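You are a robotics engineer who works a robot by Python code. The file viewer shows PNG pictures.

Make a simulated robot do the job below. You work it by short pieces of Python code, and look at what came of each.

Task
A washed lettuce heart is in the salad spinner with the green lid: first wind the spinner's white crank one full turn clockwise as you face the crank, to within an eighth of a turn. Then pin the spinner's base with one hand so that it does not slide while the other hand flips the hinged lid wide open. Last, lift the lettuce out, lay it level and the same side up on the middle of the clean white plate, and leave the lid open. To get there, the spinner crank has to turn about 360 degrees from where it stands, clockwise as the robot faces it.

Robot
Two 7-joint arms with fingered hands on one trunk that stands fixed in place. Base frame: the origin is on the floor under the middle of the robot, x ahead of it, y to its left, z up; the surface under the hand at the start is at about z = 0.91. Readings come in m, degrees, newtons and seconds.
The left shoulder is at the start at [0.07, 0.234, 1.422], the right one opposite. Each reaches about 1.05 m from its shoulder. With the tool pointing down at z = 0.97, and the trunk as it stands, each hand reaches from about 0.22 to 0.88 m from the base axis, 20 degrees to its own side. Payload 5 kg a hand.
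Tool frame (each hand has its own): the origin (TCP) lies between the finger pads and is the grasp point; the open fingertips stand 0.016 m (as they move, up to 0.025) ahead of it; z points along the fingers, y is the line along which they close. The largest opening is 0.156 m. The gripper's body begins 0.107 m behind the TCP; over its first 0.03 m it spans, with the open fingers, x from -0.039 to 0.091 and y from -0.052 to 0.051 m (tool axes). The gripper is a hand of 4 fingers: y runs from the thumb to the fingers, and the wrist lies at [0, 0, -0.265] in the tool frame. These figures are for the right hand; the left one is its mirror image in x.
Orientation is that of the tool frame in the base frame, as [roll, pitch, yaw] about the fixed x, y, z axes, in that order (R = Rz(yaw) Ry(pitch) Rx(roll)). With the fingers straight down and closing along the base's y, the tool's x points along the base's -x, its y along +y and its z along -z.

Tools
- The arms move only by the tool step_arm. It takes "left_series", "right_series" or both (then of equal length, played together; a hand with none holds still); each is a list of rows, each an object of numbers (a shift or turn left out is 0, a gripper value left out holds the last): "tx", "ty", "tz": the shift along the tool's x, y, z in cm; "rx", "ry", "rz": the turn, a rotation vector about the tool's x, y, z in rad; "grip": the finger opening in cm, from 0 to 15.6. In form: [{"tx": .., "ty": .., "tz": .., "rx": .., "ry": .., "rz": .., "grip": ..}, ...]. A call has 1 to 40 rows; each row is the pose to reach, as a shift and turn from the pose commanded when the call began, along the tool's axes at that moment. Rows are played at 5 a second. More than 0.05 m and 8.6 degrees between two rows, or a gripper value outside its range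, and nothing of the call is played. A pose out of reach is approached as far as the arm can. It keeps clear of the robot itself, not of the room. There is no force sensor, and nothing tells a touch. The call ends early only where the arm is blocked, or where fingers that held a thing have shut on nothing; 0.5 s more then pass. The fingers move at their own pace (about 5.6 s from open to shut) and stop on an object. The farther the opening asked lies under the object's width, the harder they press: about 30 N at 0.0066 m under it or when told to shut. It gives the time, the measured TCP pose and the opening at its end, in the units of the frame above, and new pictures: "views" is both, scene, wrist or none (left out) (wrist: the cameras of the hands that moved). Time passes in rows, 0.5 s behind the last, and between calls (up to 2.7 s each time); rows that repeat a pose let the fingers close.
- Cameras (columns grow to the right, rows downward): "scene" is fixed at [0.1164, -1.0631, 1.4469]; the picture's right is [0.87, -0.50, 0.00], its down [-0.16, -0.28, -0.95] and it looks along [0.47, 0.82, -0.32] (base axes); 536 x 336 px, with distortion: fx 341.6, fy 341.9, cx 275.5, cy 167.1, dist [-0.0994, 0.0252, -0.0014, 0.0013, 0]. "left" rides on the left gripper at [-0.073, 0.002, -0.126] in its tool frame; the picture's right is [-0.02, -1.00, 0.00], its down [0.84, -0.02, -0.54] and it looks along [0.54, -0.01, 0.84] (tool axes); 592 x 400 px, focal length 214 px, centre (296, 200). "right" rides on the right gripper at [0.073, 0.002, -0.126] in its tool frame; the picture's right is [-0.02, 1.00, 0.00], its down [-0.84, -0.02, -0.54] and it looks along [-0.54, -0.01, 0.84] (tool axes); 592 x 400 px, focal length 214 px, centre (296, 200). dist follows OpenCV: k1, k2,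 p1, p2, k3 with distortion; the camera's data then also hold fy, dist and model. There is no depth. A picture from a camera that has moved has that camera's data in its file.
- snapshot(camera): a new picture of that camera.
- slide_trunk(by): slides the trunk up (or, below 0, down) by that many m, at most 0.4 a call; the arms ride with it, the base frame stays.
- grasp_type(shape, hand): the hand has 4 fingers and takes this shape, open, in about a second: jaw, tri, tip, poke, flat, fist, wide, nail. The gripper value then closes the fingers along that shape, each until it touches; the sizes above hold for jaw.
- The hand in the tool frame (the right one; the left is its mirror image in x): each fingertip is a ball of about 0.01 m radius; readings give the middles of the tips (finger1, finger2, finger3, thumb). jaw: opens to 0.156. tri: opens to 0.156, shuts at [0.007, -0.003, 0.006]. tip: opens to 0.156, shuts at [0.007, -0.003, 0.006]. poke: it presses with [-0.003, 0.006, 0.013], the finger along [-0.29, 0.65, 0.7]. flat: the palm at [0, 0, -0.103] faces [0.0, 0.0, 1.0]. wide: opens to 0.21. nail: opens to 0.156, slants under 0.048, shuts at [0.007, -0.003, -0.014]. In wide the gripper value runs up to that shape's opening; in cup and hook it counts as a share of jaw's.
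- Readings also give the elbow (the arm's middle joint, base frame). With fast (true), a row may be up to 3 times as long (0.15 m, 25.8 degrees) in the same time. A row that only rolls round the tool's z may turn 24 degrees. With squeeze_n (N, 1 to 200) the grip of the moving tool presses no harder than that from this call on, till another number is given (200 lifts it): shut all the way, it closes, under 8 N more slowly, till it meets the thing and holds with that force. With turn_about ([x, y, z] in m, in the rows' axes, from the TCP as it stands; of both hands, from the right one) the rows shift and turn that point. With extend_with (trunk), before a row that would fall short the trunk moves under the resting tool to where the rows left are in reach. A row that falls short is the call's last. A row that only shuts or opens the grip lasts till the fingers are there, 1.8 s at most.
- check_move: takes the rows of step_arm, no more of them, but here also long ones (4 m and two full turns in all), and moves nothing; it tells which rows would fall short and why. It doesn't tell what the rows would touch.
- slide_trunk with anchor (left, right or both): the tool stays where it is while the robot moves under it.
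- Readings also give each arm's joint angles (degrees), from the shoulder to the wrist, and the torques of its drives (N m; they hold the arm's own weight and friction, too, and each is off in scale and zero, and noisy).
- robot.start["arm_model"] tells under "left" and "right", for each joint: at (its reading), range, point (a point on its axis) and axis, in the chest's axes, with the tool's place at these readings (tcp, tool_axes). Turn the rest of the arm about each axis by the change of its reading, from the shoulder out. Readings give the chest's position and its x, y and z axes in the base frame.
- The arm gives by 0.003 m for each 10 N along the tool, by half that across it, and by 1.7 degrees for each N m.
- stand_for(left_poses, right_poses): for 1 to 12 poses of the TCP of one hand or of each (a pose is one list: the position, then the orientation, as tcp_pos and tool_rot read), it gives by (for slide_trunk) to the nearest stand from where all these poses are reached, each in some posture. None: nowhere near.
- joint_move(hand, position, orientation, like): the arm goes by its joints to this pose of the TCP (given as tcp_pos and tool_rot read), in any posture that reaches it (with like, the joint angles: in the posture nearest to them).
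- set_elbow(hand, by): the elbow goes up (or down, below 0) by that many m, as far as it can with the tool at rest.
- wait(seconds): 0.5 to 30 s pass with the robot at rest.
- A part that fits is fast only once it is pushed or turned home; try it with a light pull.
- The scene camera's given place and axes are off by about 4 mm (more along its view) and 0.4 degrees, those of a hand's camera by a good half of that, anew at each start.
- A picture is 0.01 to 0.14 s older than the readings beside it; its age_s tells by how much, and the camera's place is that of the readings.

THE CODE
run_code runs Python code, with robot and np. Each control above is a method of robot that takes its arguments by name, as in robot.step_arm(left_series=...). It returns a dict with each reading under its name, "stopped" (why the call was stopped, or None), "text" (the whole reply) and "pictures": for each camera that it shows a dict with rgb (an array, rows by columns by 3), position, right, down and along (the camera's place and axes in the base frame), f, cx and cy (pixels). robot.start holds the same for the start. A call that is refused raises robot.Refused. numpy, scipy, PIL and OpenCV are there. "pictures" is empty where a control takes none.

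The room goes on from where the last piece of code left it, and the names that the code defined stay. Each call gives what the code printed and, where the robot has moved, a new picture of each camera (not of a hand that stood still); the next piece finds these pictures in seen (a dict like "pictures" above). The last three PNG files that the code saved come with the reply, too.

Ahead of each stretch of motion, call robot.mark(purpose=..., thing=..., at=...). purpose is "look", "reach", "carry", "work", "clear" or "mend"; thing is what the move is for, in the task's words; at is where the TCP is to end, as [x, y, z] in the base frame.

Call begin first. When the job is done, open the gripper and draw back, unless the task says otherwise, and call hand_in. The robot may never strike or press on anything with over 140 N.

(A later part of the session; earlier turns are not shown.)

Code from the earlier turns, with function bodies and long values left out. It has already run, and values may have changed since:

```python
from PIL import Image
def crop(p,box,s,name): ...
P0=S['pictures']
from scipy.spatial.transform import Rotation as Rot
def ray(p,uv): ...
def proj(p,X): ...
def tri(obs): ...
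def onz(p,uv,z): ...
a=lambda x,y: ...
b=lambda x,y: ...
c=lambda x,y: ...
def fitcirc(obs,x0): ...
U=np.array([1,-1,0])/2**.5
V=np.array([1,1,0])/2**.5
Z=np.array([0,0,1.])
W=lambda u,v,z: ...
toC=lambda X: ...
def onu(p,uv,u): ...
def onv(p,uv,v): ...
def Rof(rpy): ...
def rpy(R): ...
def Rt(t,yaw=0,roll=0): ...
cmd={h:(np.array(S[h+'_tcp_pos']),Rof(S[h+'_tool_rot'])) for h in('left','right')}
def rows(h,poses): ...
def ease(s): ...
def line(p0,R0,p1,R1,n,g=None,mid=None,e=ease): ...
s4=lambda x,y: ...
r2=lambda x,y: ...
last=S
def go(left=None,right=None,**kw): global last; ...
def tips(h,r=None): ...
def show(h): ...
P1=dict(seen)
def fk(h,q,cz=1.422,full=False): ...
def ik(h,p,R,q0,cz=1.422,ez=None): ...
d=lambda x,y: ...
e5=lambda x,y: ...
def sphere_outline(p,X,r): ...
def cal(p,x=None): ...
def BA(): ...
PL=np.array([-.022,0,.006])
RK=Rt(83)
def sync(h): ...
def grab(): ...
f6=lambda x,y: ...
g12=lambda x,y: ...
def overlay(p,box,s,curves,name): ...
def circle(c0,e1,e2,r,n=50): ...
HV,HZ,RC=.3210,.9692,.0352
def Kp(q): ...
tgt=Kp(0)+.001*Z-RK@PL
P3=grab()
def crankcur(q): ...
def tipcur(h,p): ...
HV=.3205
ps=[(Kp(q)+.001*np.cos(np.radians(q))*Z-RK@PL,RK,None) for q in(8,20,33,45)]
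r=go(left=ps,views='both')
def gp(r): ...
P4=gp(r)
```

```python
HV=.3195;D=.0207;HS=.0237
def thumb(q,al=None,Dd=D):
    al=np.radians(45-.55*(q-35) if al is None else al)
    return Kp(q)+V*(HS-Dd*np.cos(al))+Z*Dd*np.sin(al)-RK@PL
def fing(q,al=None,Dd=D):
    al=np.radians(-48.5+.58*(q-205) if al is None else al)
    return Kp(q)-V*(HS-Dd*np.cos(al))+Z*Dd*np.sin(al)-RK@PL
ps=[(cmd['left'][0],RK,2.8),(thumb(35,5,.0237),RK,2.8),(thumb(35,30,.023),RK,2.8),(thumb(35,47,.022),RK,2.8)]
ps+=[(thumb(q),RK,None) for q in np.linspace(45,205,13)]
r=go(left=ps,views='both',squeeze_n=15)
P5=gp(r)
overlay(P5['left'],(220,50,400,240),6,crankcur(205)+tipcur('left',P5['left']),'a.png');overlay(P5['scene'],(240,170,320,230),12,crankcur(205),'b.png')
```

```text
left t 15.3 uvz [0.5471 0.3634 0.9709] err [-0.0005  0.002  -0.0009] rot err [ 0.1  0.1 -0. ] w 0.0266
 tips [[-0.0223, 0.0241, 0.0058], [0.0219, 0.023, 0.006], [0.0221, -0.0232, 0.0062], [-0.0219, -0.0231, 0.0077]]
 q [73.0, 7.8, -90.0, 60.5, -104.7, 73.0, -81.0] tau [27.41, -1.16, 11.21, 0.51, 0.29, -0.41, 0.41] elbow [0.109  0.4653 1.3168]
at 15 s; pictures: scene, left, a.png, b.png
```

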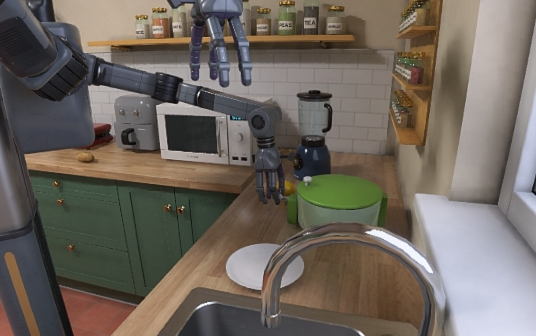

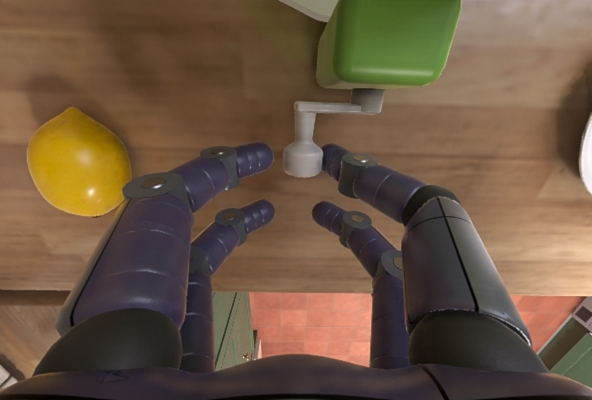

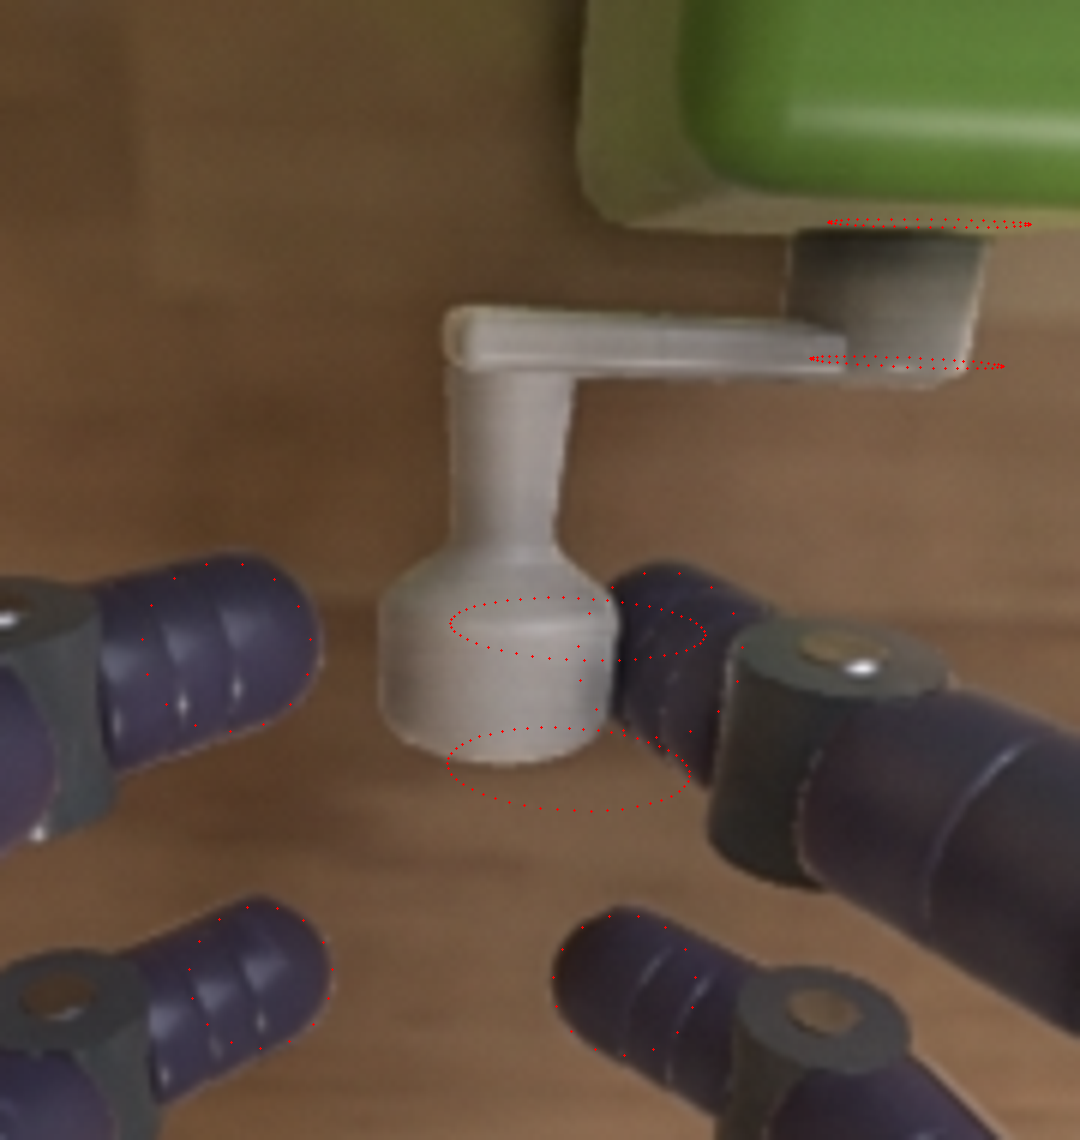

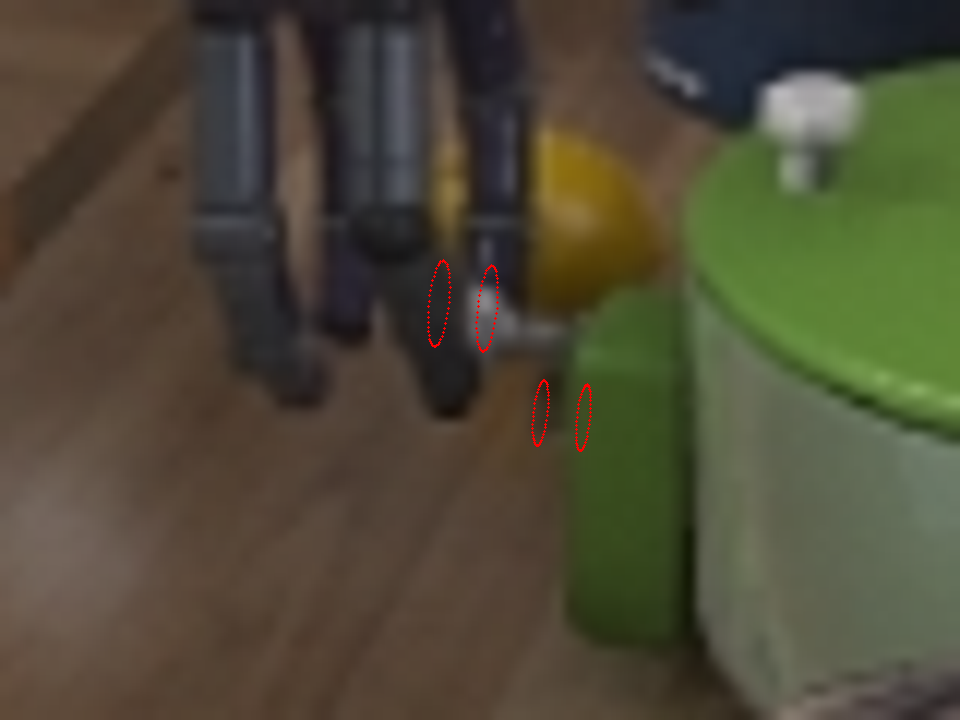

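```python
HV=.3205
ps=[(thumb(202,-38,.0195),RK,None),(thumb(214,-44,.0195),RK,None),((thumb(214,-44,.0195)+fing(212,-44,.0205))/2,RK,None),(fing(212,-44,.0205),RK,None)]
ps+=[(fing(q,-44+.6*(q-212),.0197),RK,None) for q in np.linspace(222,360,12)]
r=go(left=ps,views='both')
P6=gp(r)
overlay(P6['left'],(190,50,370,240),6,crankcur(360)+tipcur('left',P6['left']),'a.png');overlay(P6['scene'],(240,170,320,230),12,crankcur(360),'b.png')
```

```text
left t 18.9 uvz [0.5476 0.2769 0.9862] err [-0.      0.0013 -0.0002] rot err [0.21 0.2  0.1 ] w 0.0276
 tips [[-0.022, 0.0234, 0.0058], [0.0219, 0.023, 0.006], [0.0221, -0.0232, 0.0062], [-0.022, -0.0229, 0.0058]]
 q [73.8, 3.3, -91.2, 65.8, -106.2, 75.0, -70.9] tau [24.33, -3.38, 10.55, 1.32, 0.69, -0.48, 0.17] elbow [0.1317 0.4445 1.3248]
at 19 s; pictures: scene, left, a.png, b.png
```

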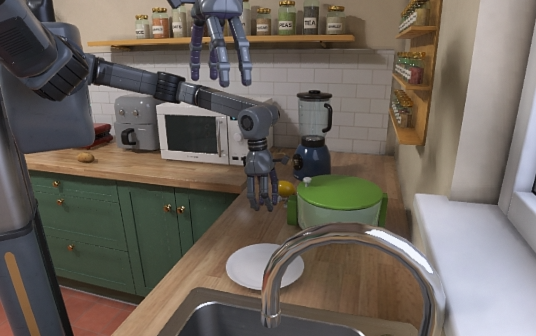

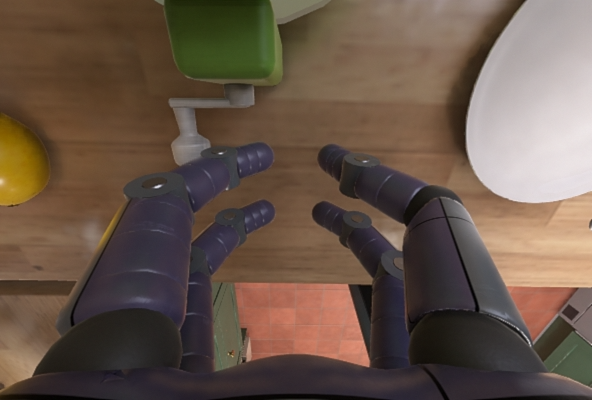

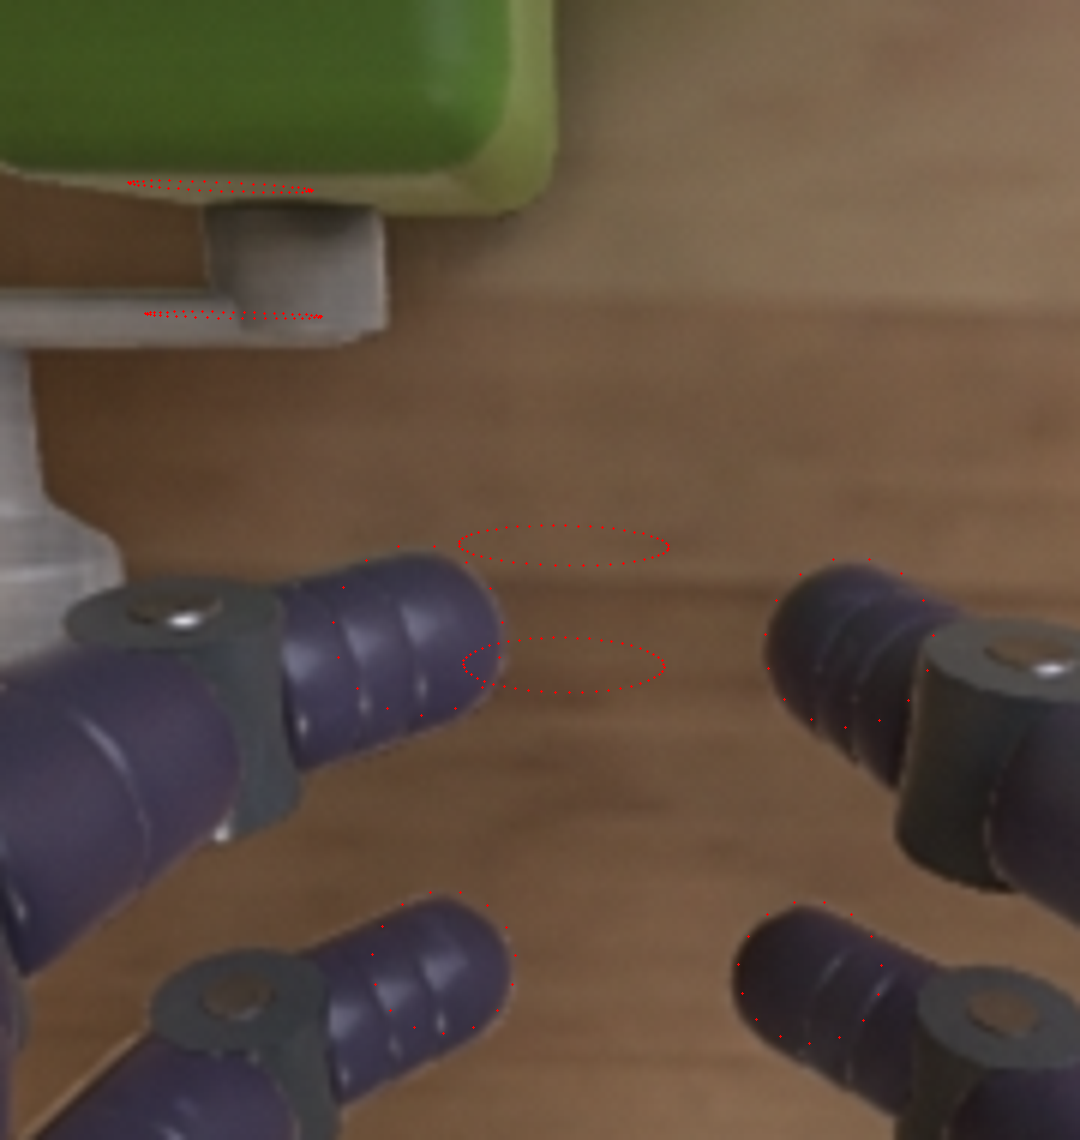

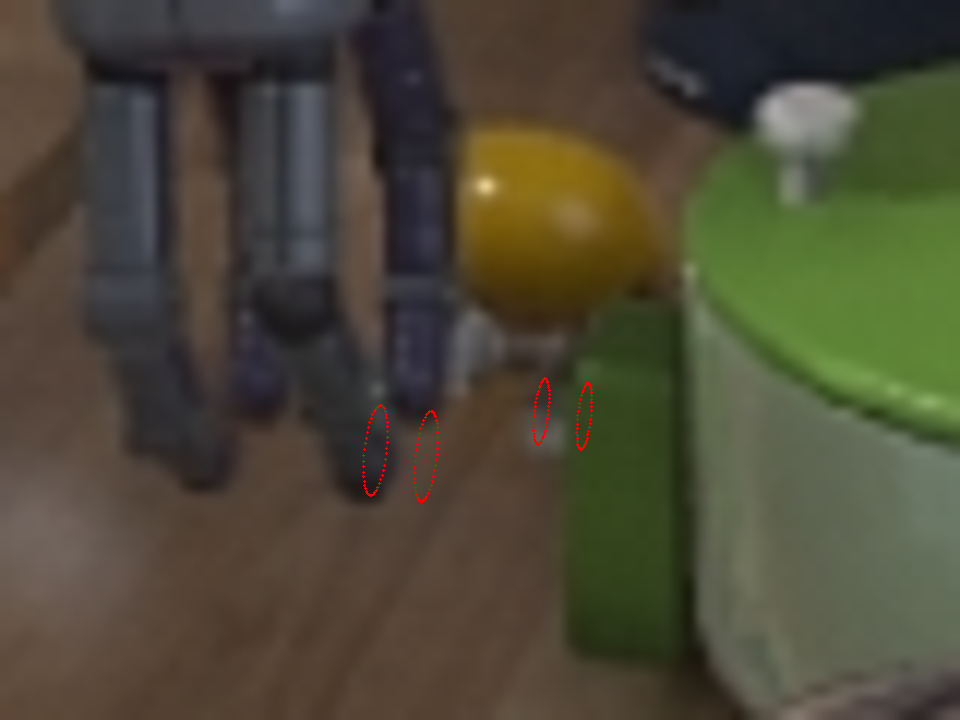

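```python
crop(P6['left'],(150,50,300,200),7,'a.png')
def K2(q,hv,u=.5702): q=np.radians(q);return W(u,hv-RC*np.cos(q),HZ-RC*np.sin(q))
pl=cal(P6['left'])
print('hub',toC(onz(pl,(190+297/6,50+260/6),HZ)))
for q in(180,190,200,210):
    print(q,(proj(pl,K2(q,.3135))[0]-[150,50])*7,(proj(pl,K2(q,.3135,.592))[0]-[150,50])*7,(proj(cal(P6['scene']),K2(q,.3135,.59))[0]-[240,170])*12)
im=np.concatenate([P0['scene']['rgb'][165:235,265:400],P6['scene']['rgb'][165:235,265:400]])
Image.fromarray(im).resize((135*8,140*8),Image.BICUBIC).save('b.png')
```

```text
hub [0.6058 0.3134 0.9692]
180 [305.1125 689.6493] [262.4661 456.3899] [529.2887 366.039 ]
190 [283.498  703.8571] [237.5988 462.1399] [529.0133 346.7992]
200 [272.4814 718.9925] [223.8997 468.5156] [527.8352 329.5698]
210 [273.7215 734.5909] [223.3039 475.3506] [525.7797 314.8582]
at 19 s; pictures: a.png, b.png
```

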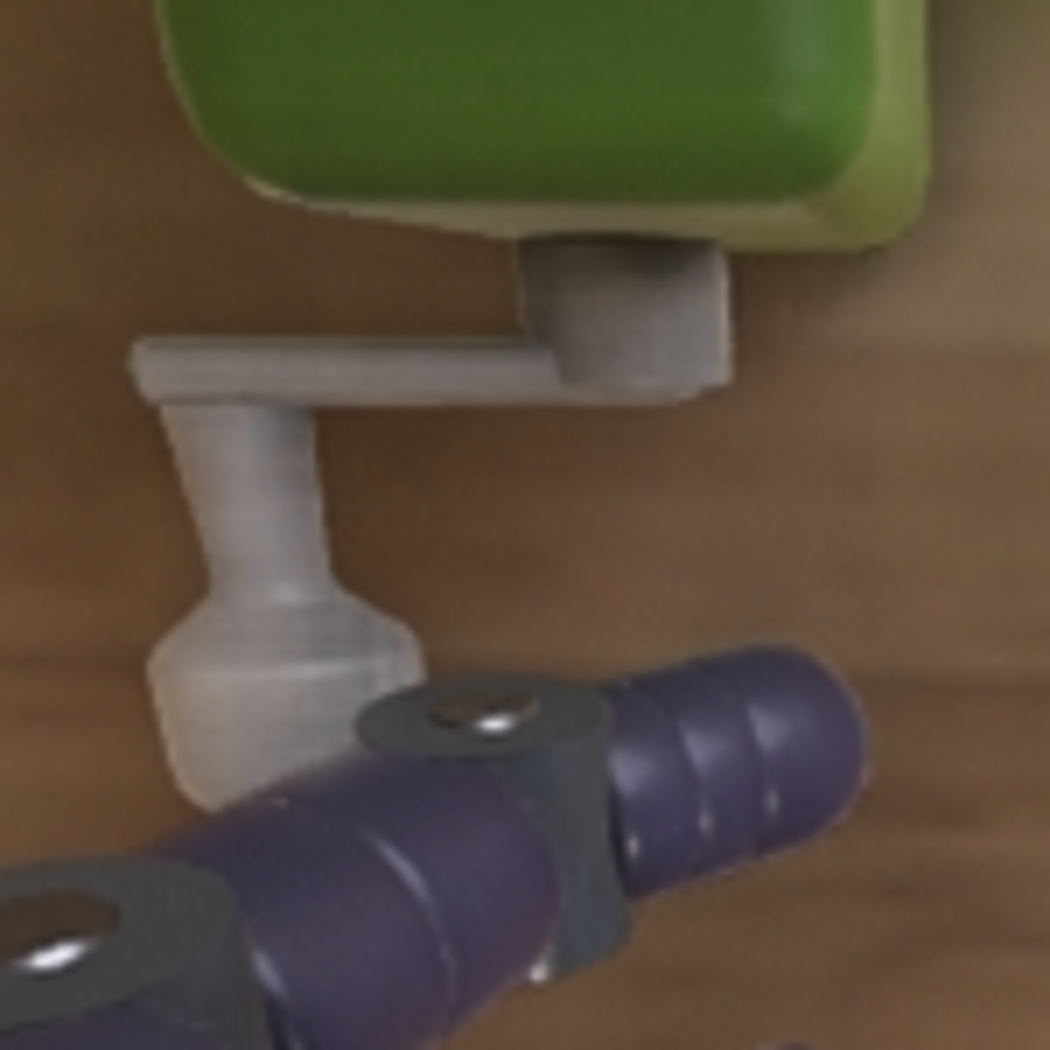

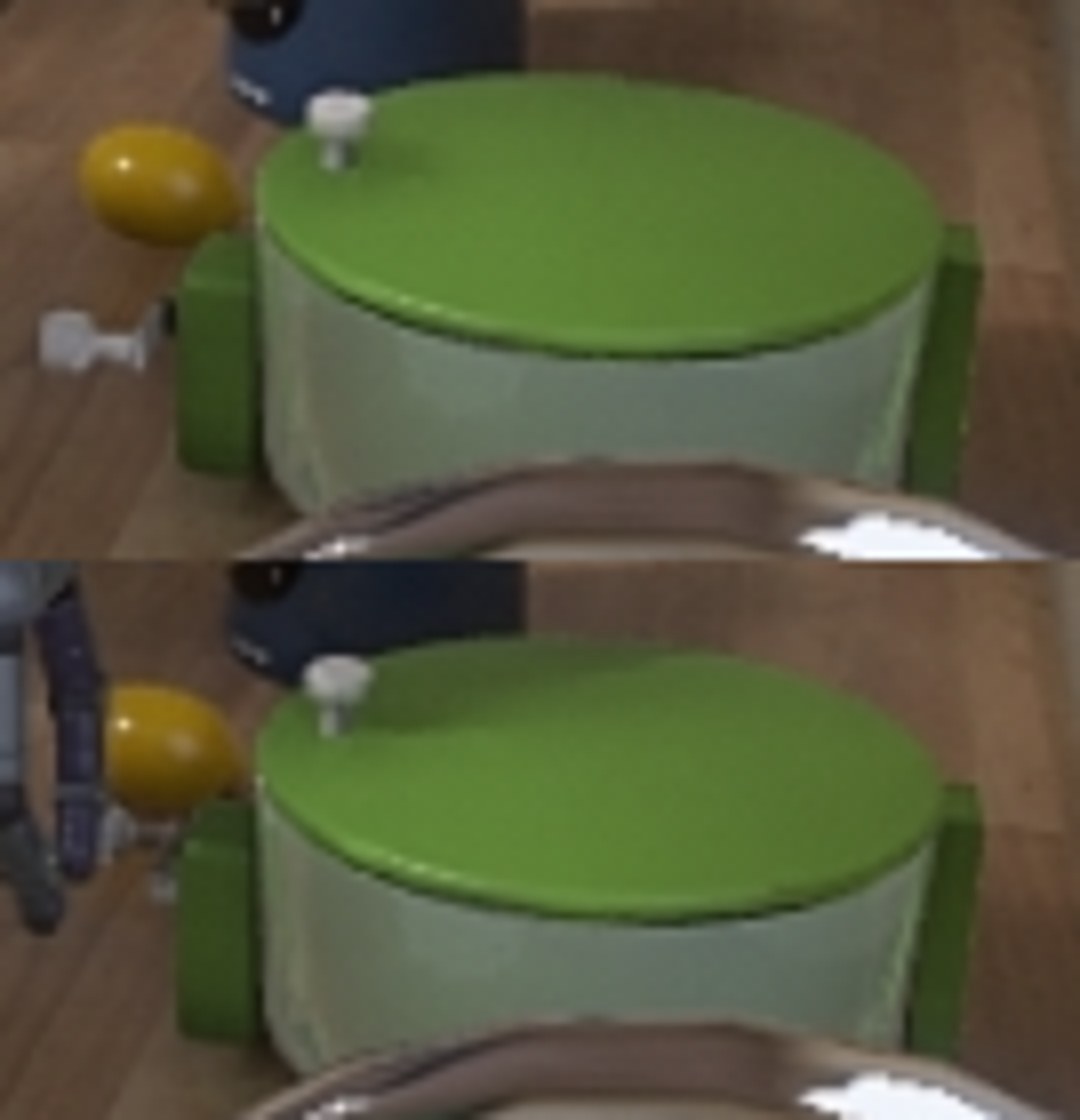

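```python
HV=.3118
robot.mark(purpose='mend',thing="spinner's white crank",at=(Kp(190)-.018*Z-RK@PL).tolist())
p0=cmd['left'][0];kb=Kp(190)-RK@PL
ps=[(p0+.010*Z+.005*V,RK,3.2),(p0+.022*Z+.02*V,RK,3.2),(kb+.036*Z-.028*V,RK,3.2),(kb+.032*Z-.008*V,RK,3.2),(kb+.018*Z,RK,3.2),(kb+.002*Z,RK,3.2),(kb-.012*Z,RK,2.7),(kb-.018*Z,RK,2.1),(kb-.019*Z,RK,1.5),(kb-.019*Z,RK,.4)]
r=go(left=ps)
robot.mark(purpose='work',thing="spinner's white crank",at=(Kp(360)-RK@PL).tolist())
ps=[(Kp(q)-.015*Z+b_*V-RK@PL,RK,None) for q,b_ in [(195,.0015),(205,.0015),(217,.001),(230,0),(243,-.001),(255,-.002)]]
r=go(left=ps,views='both')
P7=gp(r)
overlay(P7['left'],(200,50,400,250),5,crankcur(255)+tipcur('left',P7['left']),'a.png');overlay(P7['scene'],(240,170,320,230),12,crankcur(255),'b.png')
```

```text
left t 22.5 uvz [0.5482 0.3483 0.9607] err [0.0006 0.0018 0.0011] rot err [0.12 0.1  0.2 ] w 0.0044
 tips [[-0.0227, 0.0039, 0.0034], [0.022, 0.0066, 0.0055], [0.0222, -0.0072, 0.005], [-0.0216, -0.01, 0.0046]]
 q [72.3, 6.7, -91.1, 60.5, -105.1, 72.0, -79.6] tau [26.59, -0.38, 9.99, 0.92, 0.23, -0.44, 0.41] elbow [0.1179 0.4592 1.3157]
left t 24.2 uvz [0.5467 0.3204 0.9903] err [-0.001   0.0015 -0.0012] rot err [0.22 0.3  0.2 ] w 0.0043
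 tips [[-0.0213, 0.011, 0.0064], [0.022, 0.0114, 0.0065], [0.0214, -0.0111, 0.0058], [-0.0223, -0.0117, 0.0058]]
 q [74.4, 6.2, -90.6, 64.5, -104.7, 74.7, -75.4] tau [27.05, -2.28, 12.26, 2.08, 0.74, -0.36, 0.28] elbow [0.1199 0.4556 1.3256]
at 24 s; pictures: scene, left, a.png, b.png
```

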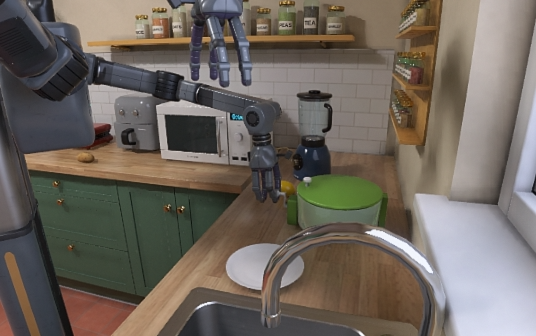

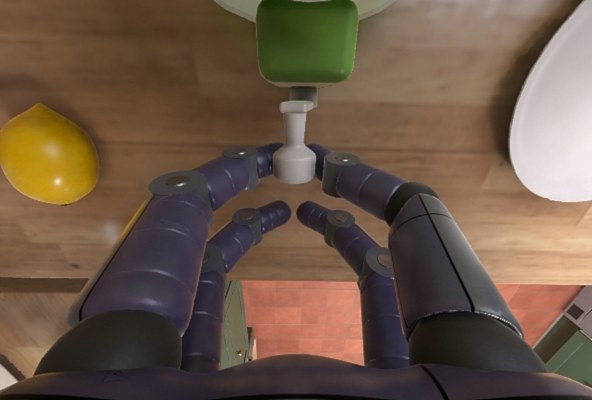

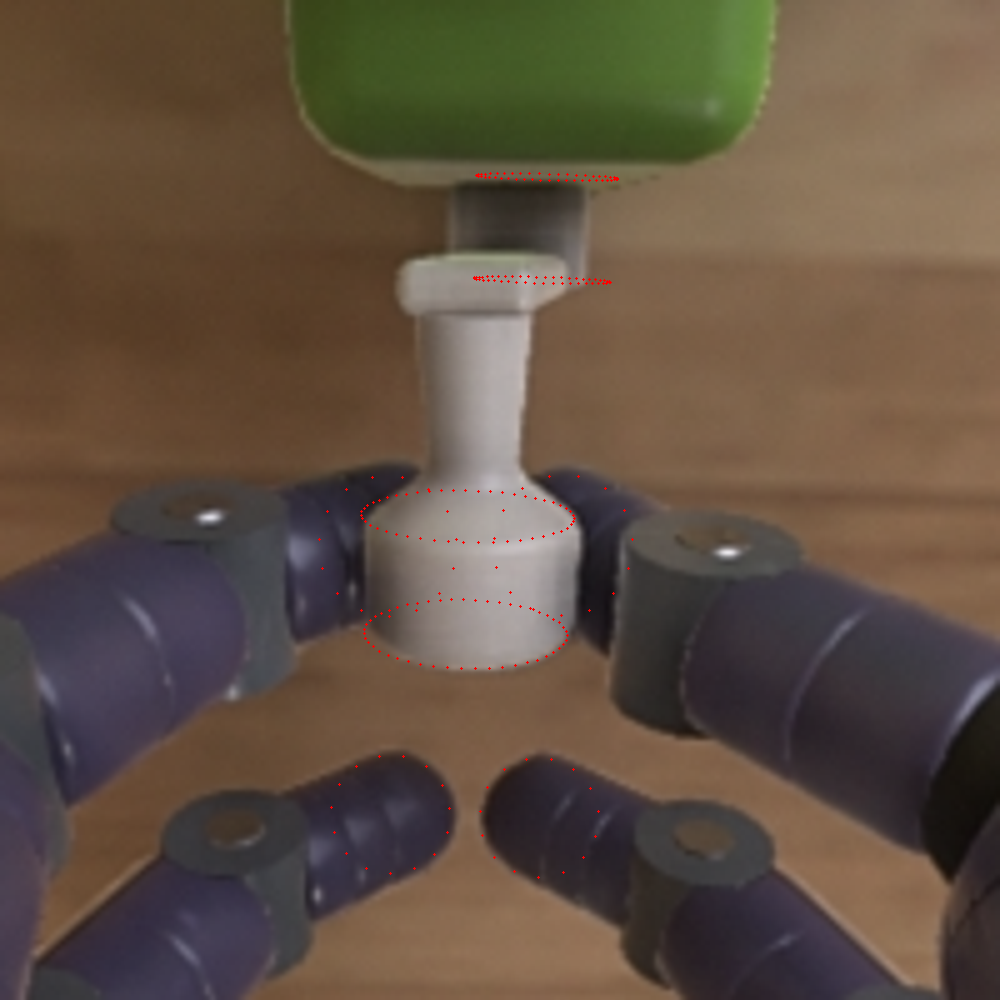

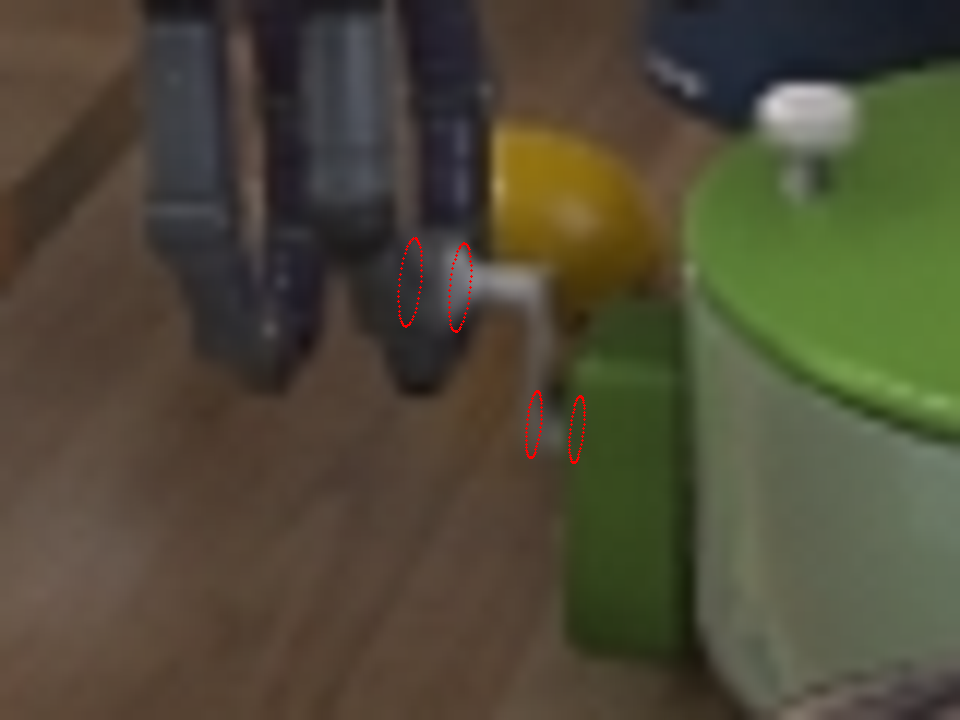

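```python
HV=.3135
p0=cmd['left'][0]
ps=[(p0+.003*Z-.001*V,RK,2.8),(p0+.005*Z-.002*V,RK,2.8),(p0+.008*Z-.003*V,RK,2.8),(p0+.011*Z-.005*V,RK,2.8)]
ps+=[(fing(q,-6+.68*(q-270),.019),RK,None) for q in np.linspace(270,360,8)]
r=go(left=ps,views='both')
P8=gp(r)
overlay(P8['left'],(190,50,370,240),6,crankcur(360)+tipcur('left',P8['left']),'a.png')
im=np.concatenate([P0['scene']['rgb'][185:230,255:315],P8['scene']['rgb'][185:230,255:315]],1)
Image.fromarray(im).resize((120*10,45*10),Image.BICUBIC).save('b.png')
```

```text
left t 27.1 uvz [0.5484 0.2676 0.9867] err [ 0.0007  0.0022 -0.0014] rot err [ 0.1  0.2 -0. ] w 0.0268
 tips [[-0.0216, 0.0208, 0.0062], [0.0215, 0.023, 0.006], [0.0222, -0.0224, 0.0065], [-0.0219, -0.0227, 0.0067]]
 q [74.0, 2.5, -91.7, 65.9, -106.0, 74.9, -69.9] tau [24.32, -3.11, 10.87, 2.24, 0.6, -0.38, 0.27] elbow [0.1377 0.4429 1.3238]
at 27 s; pictures: scene, left, a.png, b.png
```

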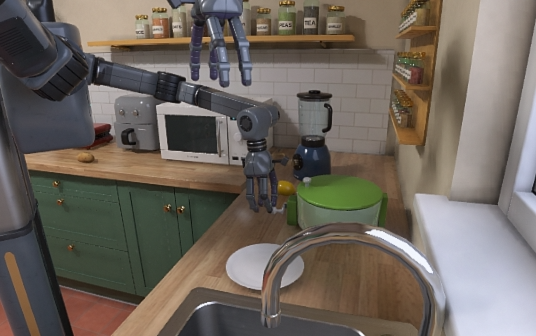

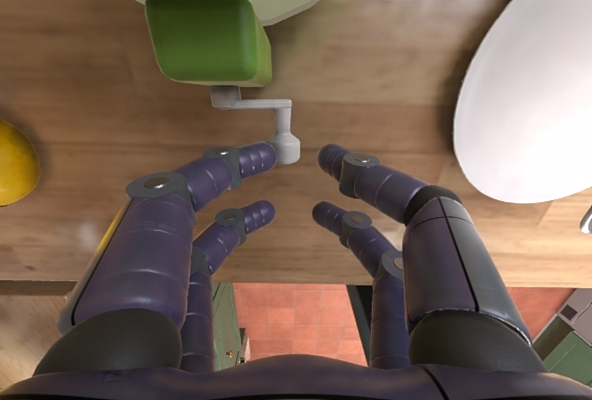

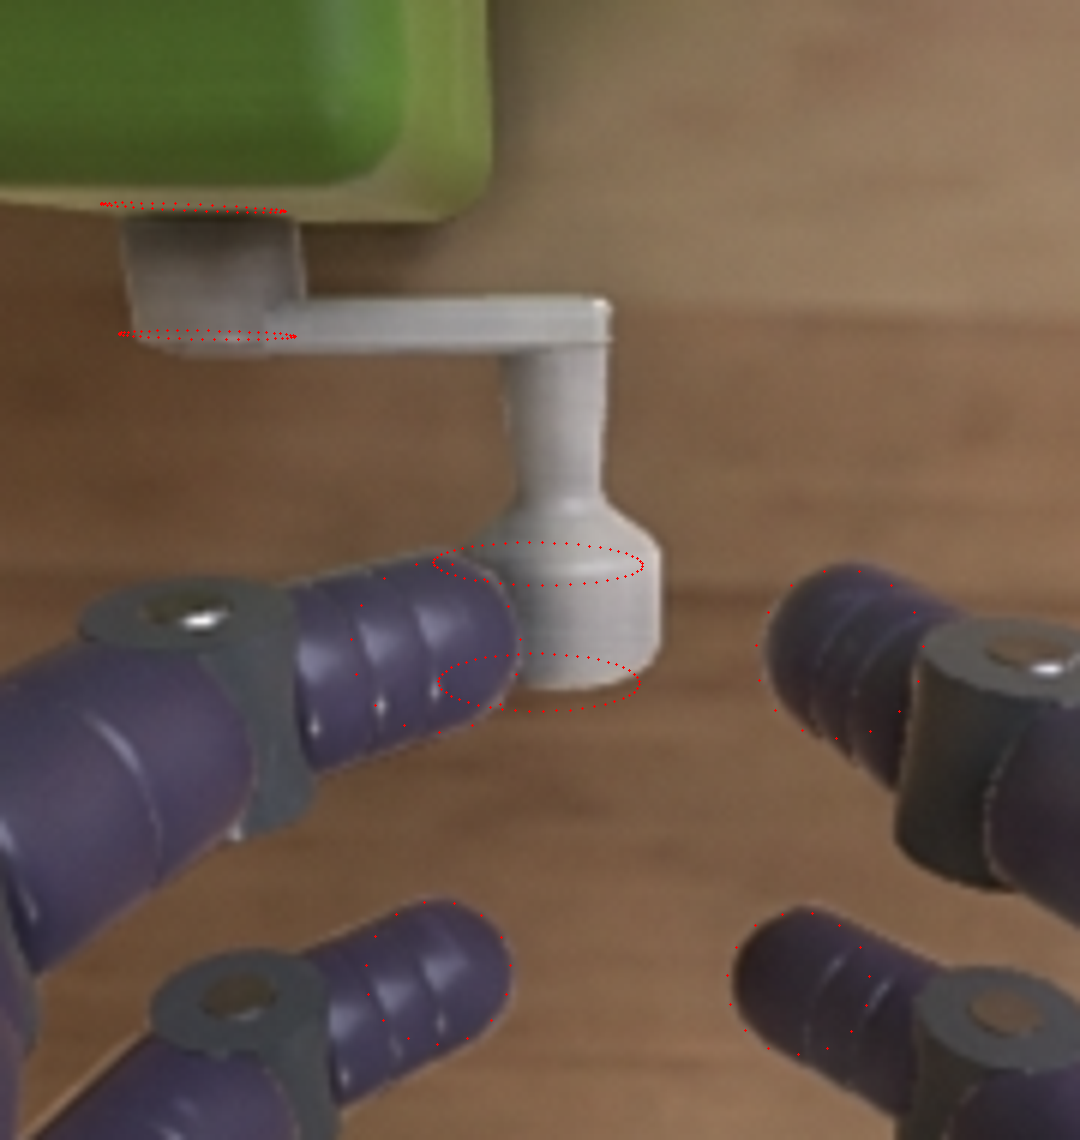

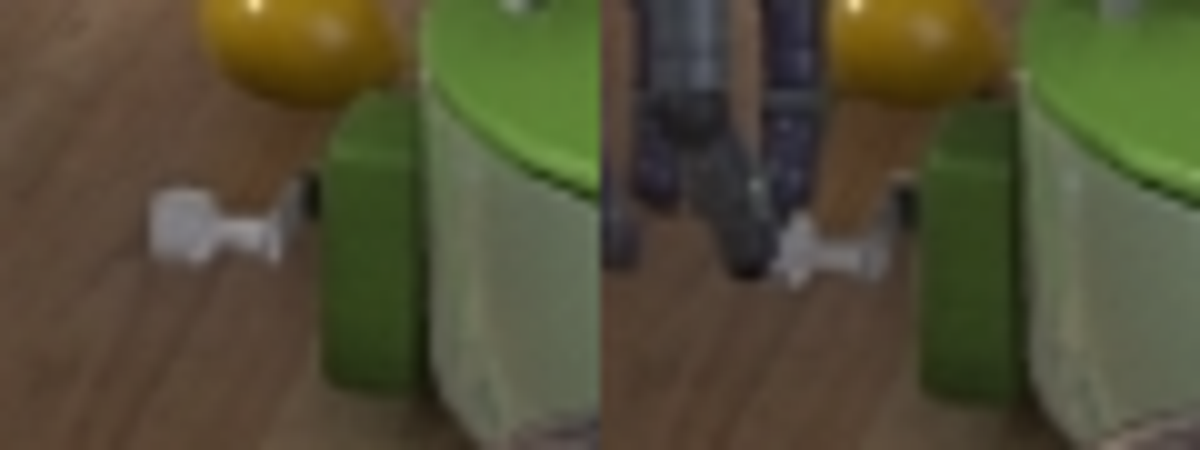

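```python
from scipy.interpolate import PchipInterpolator as PC
def keypath(keys,piv=PL):
    # keys: (row,u,v,z,t,yaw,grip)
    k=np.array(keys,float);f=PC(k[:,0],k[:,1:6]);out=[]
    for i in range(int(k[0,0])+1,int(k[-1,0])+1):
        u,v,z,t,yw=f(i);R=Rt(t,yw);g=k[np.searchsorted(k[:,0],i),6]
        out.append((W(u,v,z)-R@piv,R,None if g<0 else g))
    return out
def here(h,piv=PL): return tuple(toC(cmd[h][0]+cmd[h][1]@piv))
print(here('left'))
for tt,yw in[(24,0),(24,-4),(27,0),(27,-4),(30,0)]:
    L=keypath([(0,*here('left'),83,0,9.5),(3,.560,.272,1.003,72,0,9.5),(11,.555,.300,1.010,tt+4,yw,9.5),(14,.595,.302,.997,tt,yw,9.5),(17,.634,.311,.984,tt,yw,8.)])
    print(tt,yw,robot.check_move(left_series=rows('left',L))['text'])
for cz in(1.422,1.33):
 for ez in(-.12,-.18,-.24,-.28):
  for tt,yw in[(24,0),(24,-4),(27,0)]:
    print(cz,ez,tt,yw,[ik('left',W(*pp)-Rt(tt,yw)@PL,Rt(tt,yw),[61.1,38.2,-88.6,118.1,-163.7,47.2,-27.0],cz,cz+ez)[0][4:].round(0) for pp in[(.595,.302,.997),(.634,.311,.984)]])
```

```text
(np.float64(0.5701999999999999), np.float64(0.26544355778600415), np.float64(0.9848018349735403))
24 0 every row is in reach
left fingertips at the last pose, as now bent (base frame): [[0.686, -0.211, 0.984], [0.673, -0.198, 0.944], [0.641, -0.231, 0.944], [0.654, -0.244, 0.984]]
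24 -4 every row is in reach
left fingertips at the last pose, as now bent (base frame): [[0.687, -0.212, 0.984], [0.675, -0.198, 0.944], [0.64, -0.229, 0.944], [0.653, -0.243, 0.984]]
27 0 every row is in reach
left fingertips at the last pose, as now bent (base frame): [[0.686, -0.211, 0.984], [0.672, -0.197, 0.945], [0.639, -0.229, 0.945], [0.654, -0.244, 0.984]]
27 -4 every row is in reach
left fingertips at the last pose, as now bent (base frame): [[0.687, -0.212, 0.984], [0.674, -0.197, 0.945], [0.639, -0.227, 0.945], [0.653, -0.243, 0.984]]
30 0 every row is in reach
left fingertips at the last pose, as now bent (base frame): [[0.686, -0.211, 0.984], [0.67, -0.195, 0.946], [0.638, -0.228, 0.946], [0.654, -0.244, 0.984]]
1.422 -0.12 24 0 [array([-188.,   34.,   -0.]), array([-188.,   31.,    2.])]
1.422 -0.12 24 -4 [array([-187.,   28.,   -3.]), array([-188.,   25.,    0.])]
1.422 -0.12 27 0 [array([-179.,   33.,   -8.]), array([-179.,   29.,   -7.])]
1.422 -0.18 24 0 [array([-182.,   30.,  -21.]), array([-181.,   27.,  -20.])]
1.422 -0.18 24 -4 [array([-177.,   24.,  -28.]), array([-175.,   20.,  -28.])]
1.422 -0.18 27 0 [array([-174.,   31.,  -29.]), array([-172.,   27.,  -30.])]
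1.422 -0.24 24 0 [array([-174.,   27.,  -45.]), array([-171.,   24.,  -47.])]
1.422 -0.24 24 -4 [array([-163.,   22.,  -57.]), array([-158.,   18.,  -62.])]
1.422 -0.24 27 0 [array([-167.,   30.,  -51.]), array([-164.,   26.,  -54.])]
1.422 -0.28 24 0 [array([-166.,   26.,  -64.]), array([-162.,   23.,  -69.])]
1.422 -0.28 24 -4 [array([-152.,   22.,  -79.]), array([-146.,   19.,  -87.])]
1.422 -0.28 27 0 [array([-162.,   30.,  -68.]), array([-158.,   26.,  -73.])]
1.33 -0.12 24 0 [array([-170.,   35.,  -23.]), array([-169.,   32.,  -23.])]
1.33 -0.12 24 -4 [array([-165.,   29.,  -29.]), array([-163.,   26.,  -30.])]
1.33 -0.12 27 0 [array([-163.,   36.,  -29.]), array([-161.,   33.,  -30.])]
1.33 -0.18 24 0 [array([-166.,   35.,  -40.]), array([-164.,   32.,  -41.])]
1.33 -0.18 24 -4 [array([-158.,   30.,  -49.]), array([-155.,   26.,  -52.])]
1.33 -0.18 27 0 [array([-160.,   37.,  -45.]), array([-158.,   34.,  -47.])]
1.33 -0.24 24 0 [array([-161.,   36.,  -58.]), array([-159.,   32.,  -61.])]
1.33 -0.24 24 -4 [array([-152.,   31.,  -69.]), array([-149.,   28.,  -73.])]
1.33 -0.24 27 0 [array([-157.,   39.,  -62.]), array([-156.,   36.,  -65.])]
1.33 -0.28 24 0 [array([-159.,   37.,  -72.]), array([-157.,   34.,  -76.])]
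1.33 -0.28 24 -4 [array([-149.,   34.,  -83.]), array([-146.,   31.,  -88.])]
1.33 -0.28 27 0 [array([-156.,   41.,  -74.]), array([-155.,   38.,  -78.])]
at 27 s; pictures: scene
```

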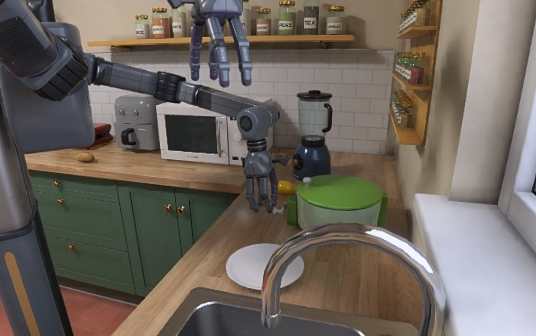

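```python
sync('left');sync('right')
robot.mark(purpose='reach',thing="spinner's base",at=(W(.633,.3125,.984)-Rt(24,-3)@PL).tolist())
L=keypath([(0,*here('left'),83,0,9.5),(3,.562,.275,1.003,74,0,9.5),(12,.560,.303,1.018,40,-3,9.5)])
Rr=keypath([(0,*here('right'),90,45,4.4),(6,.61,.11,1.33,88,22,4.4),(12,.662,.25,1.21,84,3,4.4)])
r=go(left=L,right=Rr,views='both');P9=gp(r)
print([l for l in r['text'].split('\n') if 'reach' in l or 'short' in l])
last=robot.set_elbow(hand='left',by=float(1.422-.29-last['left_elbow'][2]));show('left')
```

```text
left t 30.9 uvz [0.5389 0.3055 1.0058] err [-0.0024  0.0016  0.0008] rot err [-0.12 -0.1   0.32] w 0.0937
 tips [[-0.0218, 0.0562, 0.0051], [0.0223, 0.0564, 0.0061], [0.0222, -0.0561, 0.0061], [-0.0225, -0.0572, 0.0059]]
 q [66.9, 30.3, -92.4, 100.3, -144.3, 37.0, -47.6] tau [21.66, -0.5, 12.45, 4.12, 0.11, -1.09, 0.33] elbow [-0.0147  0.5286  1.2967]
right t 30.9 uvz [0.6399 0.2518 1.2125] err [ 0.0003  0.003  -0.0012] rot err [-0.11  0.3  -0.1 ] w 0.0441
 tips [[0.0216, 0.0316, 0.0054], [-0.022, 0.0313, 0.0058], [-0.0217, -0.0309, 0.0061], [0.022, -0.0319, 0.0062]]
 q [-38.7, 138.4, 26.6, 93.7, -58.6, 66.3, 158.0] tau [24.4, 7.18, 12.2, -7.67, 1.07, -0.23, -0.12] elbow [ 0.5059 -0.1361  1.618 ]
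[]
left t 33.0 uvz [0.539  0.3051 1.0055] err [-0.0023  0.0011  0.0005] rot err [ 0.16 -0.2   0.38] w 0.0937
 tips [[-0.0218, 0.0562, 0.0051], [0.0223, 0.0564, 0.0061], [0.0222, -0.0561, 0.0061], [-0.0225, -0.0572, 0.0059]]
 q [26.0, 22.4, -49.8, 100.9, -148.6, 50.2, -86.5] tau [17.51, -3.34, 6.89, 10.64, 0.6, -1.56, 0.46] elbow [-0.0774  0.41    1.1318]
at 33 s; pictures: scene, right, left
```

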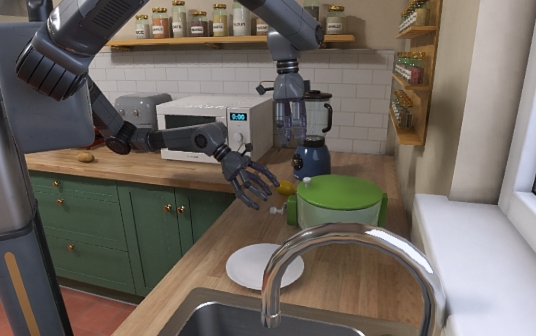

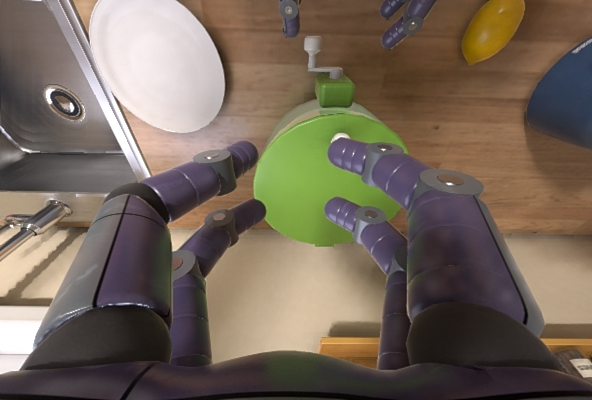

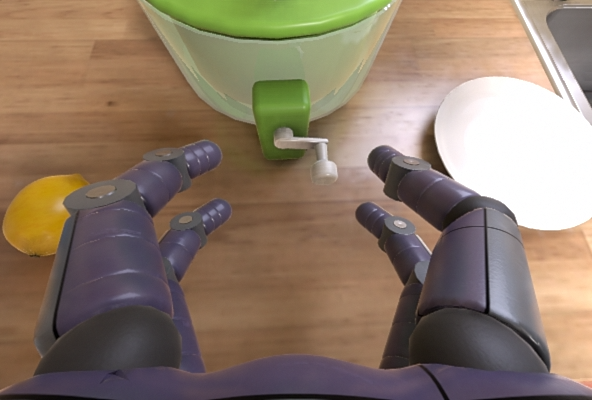

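```python
P10=grab()
def spin(cu,cv,yaw):
    Ry=Rot.from_euler('z',yaw,degrees=True).as_matrix();c0=W(cu,cv,0)
    return lambda du,dv,z:c0+Ry@W(du,dv,z)
def seg(A,B,n=10):return np.linspace(A,B,n)
def model(F,RL=.130,zt=1.0425,zb=1.035,kd=-.1005):
    cur=[circle(F(0,0,zt),U,V,RL,150),circle(F(0,0,zb),U,V,RL,150),circle(F(0,0,.91),U,V,RL,100)]
    cur+=[circle(F(kd,0,z),U,V,r_,30) for z,r_ in[(zt,.005),(zt+.016,.012),(zt+.025,.012)]]
    for z in(1.001,.914):
        cs=[F(-.16,.024,z),F(-.16,-.024,z),F(-.128,-.024,z),F(-.128,.024,z)];cur+=[seg(cs[i],cs[i-1]) for i in range(4)]
    cs=[F(.144,.03,1.04),F(.144,-.03,1.04),F(.128,-.03,1.04),F(.128,.03,1.04)];cur+=[seg(cs[i],cs[i-1]) for i in range(4)]
    return cur
F0=spin(.772,.3205,0);F1=spin(.772,.3168,1.6)
rack=[seg(W(.93,.30,1.21),W(.93,.6,1.21),30),seg(W(.93,.30,1.21),W(1,.3,1.21))]
overlay(P1['left'],(185,0,415,170),5,model(F0),'a.png')
overlay(P10['right'],(210,20,430,370),4,model(F1)+tipcur('right',P10['right'])+rack,'b.png')
overlay(P10['scene'],(265,160,400,235),9,model(F1),'c.png')
```

```text
at 33 s; pictures: a.png, b.png, c.png
```

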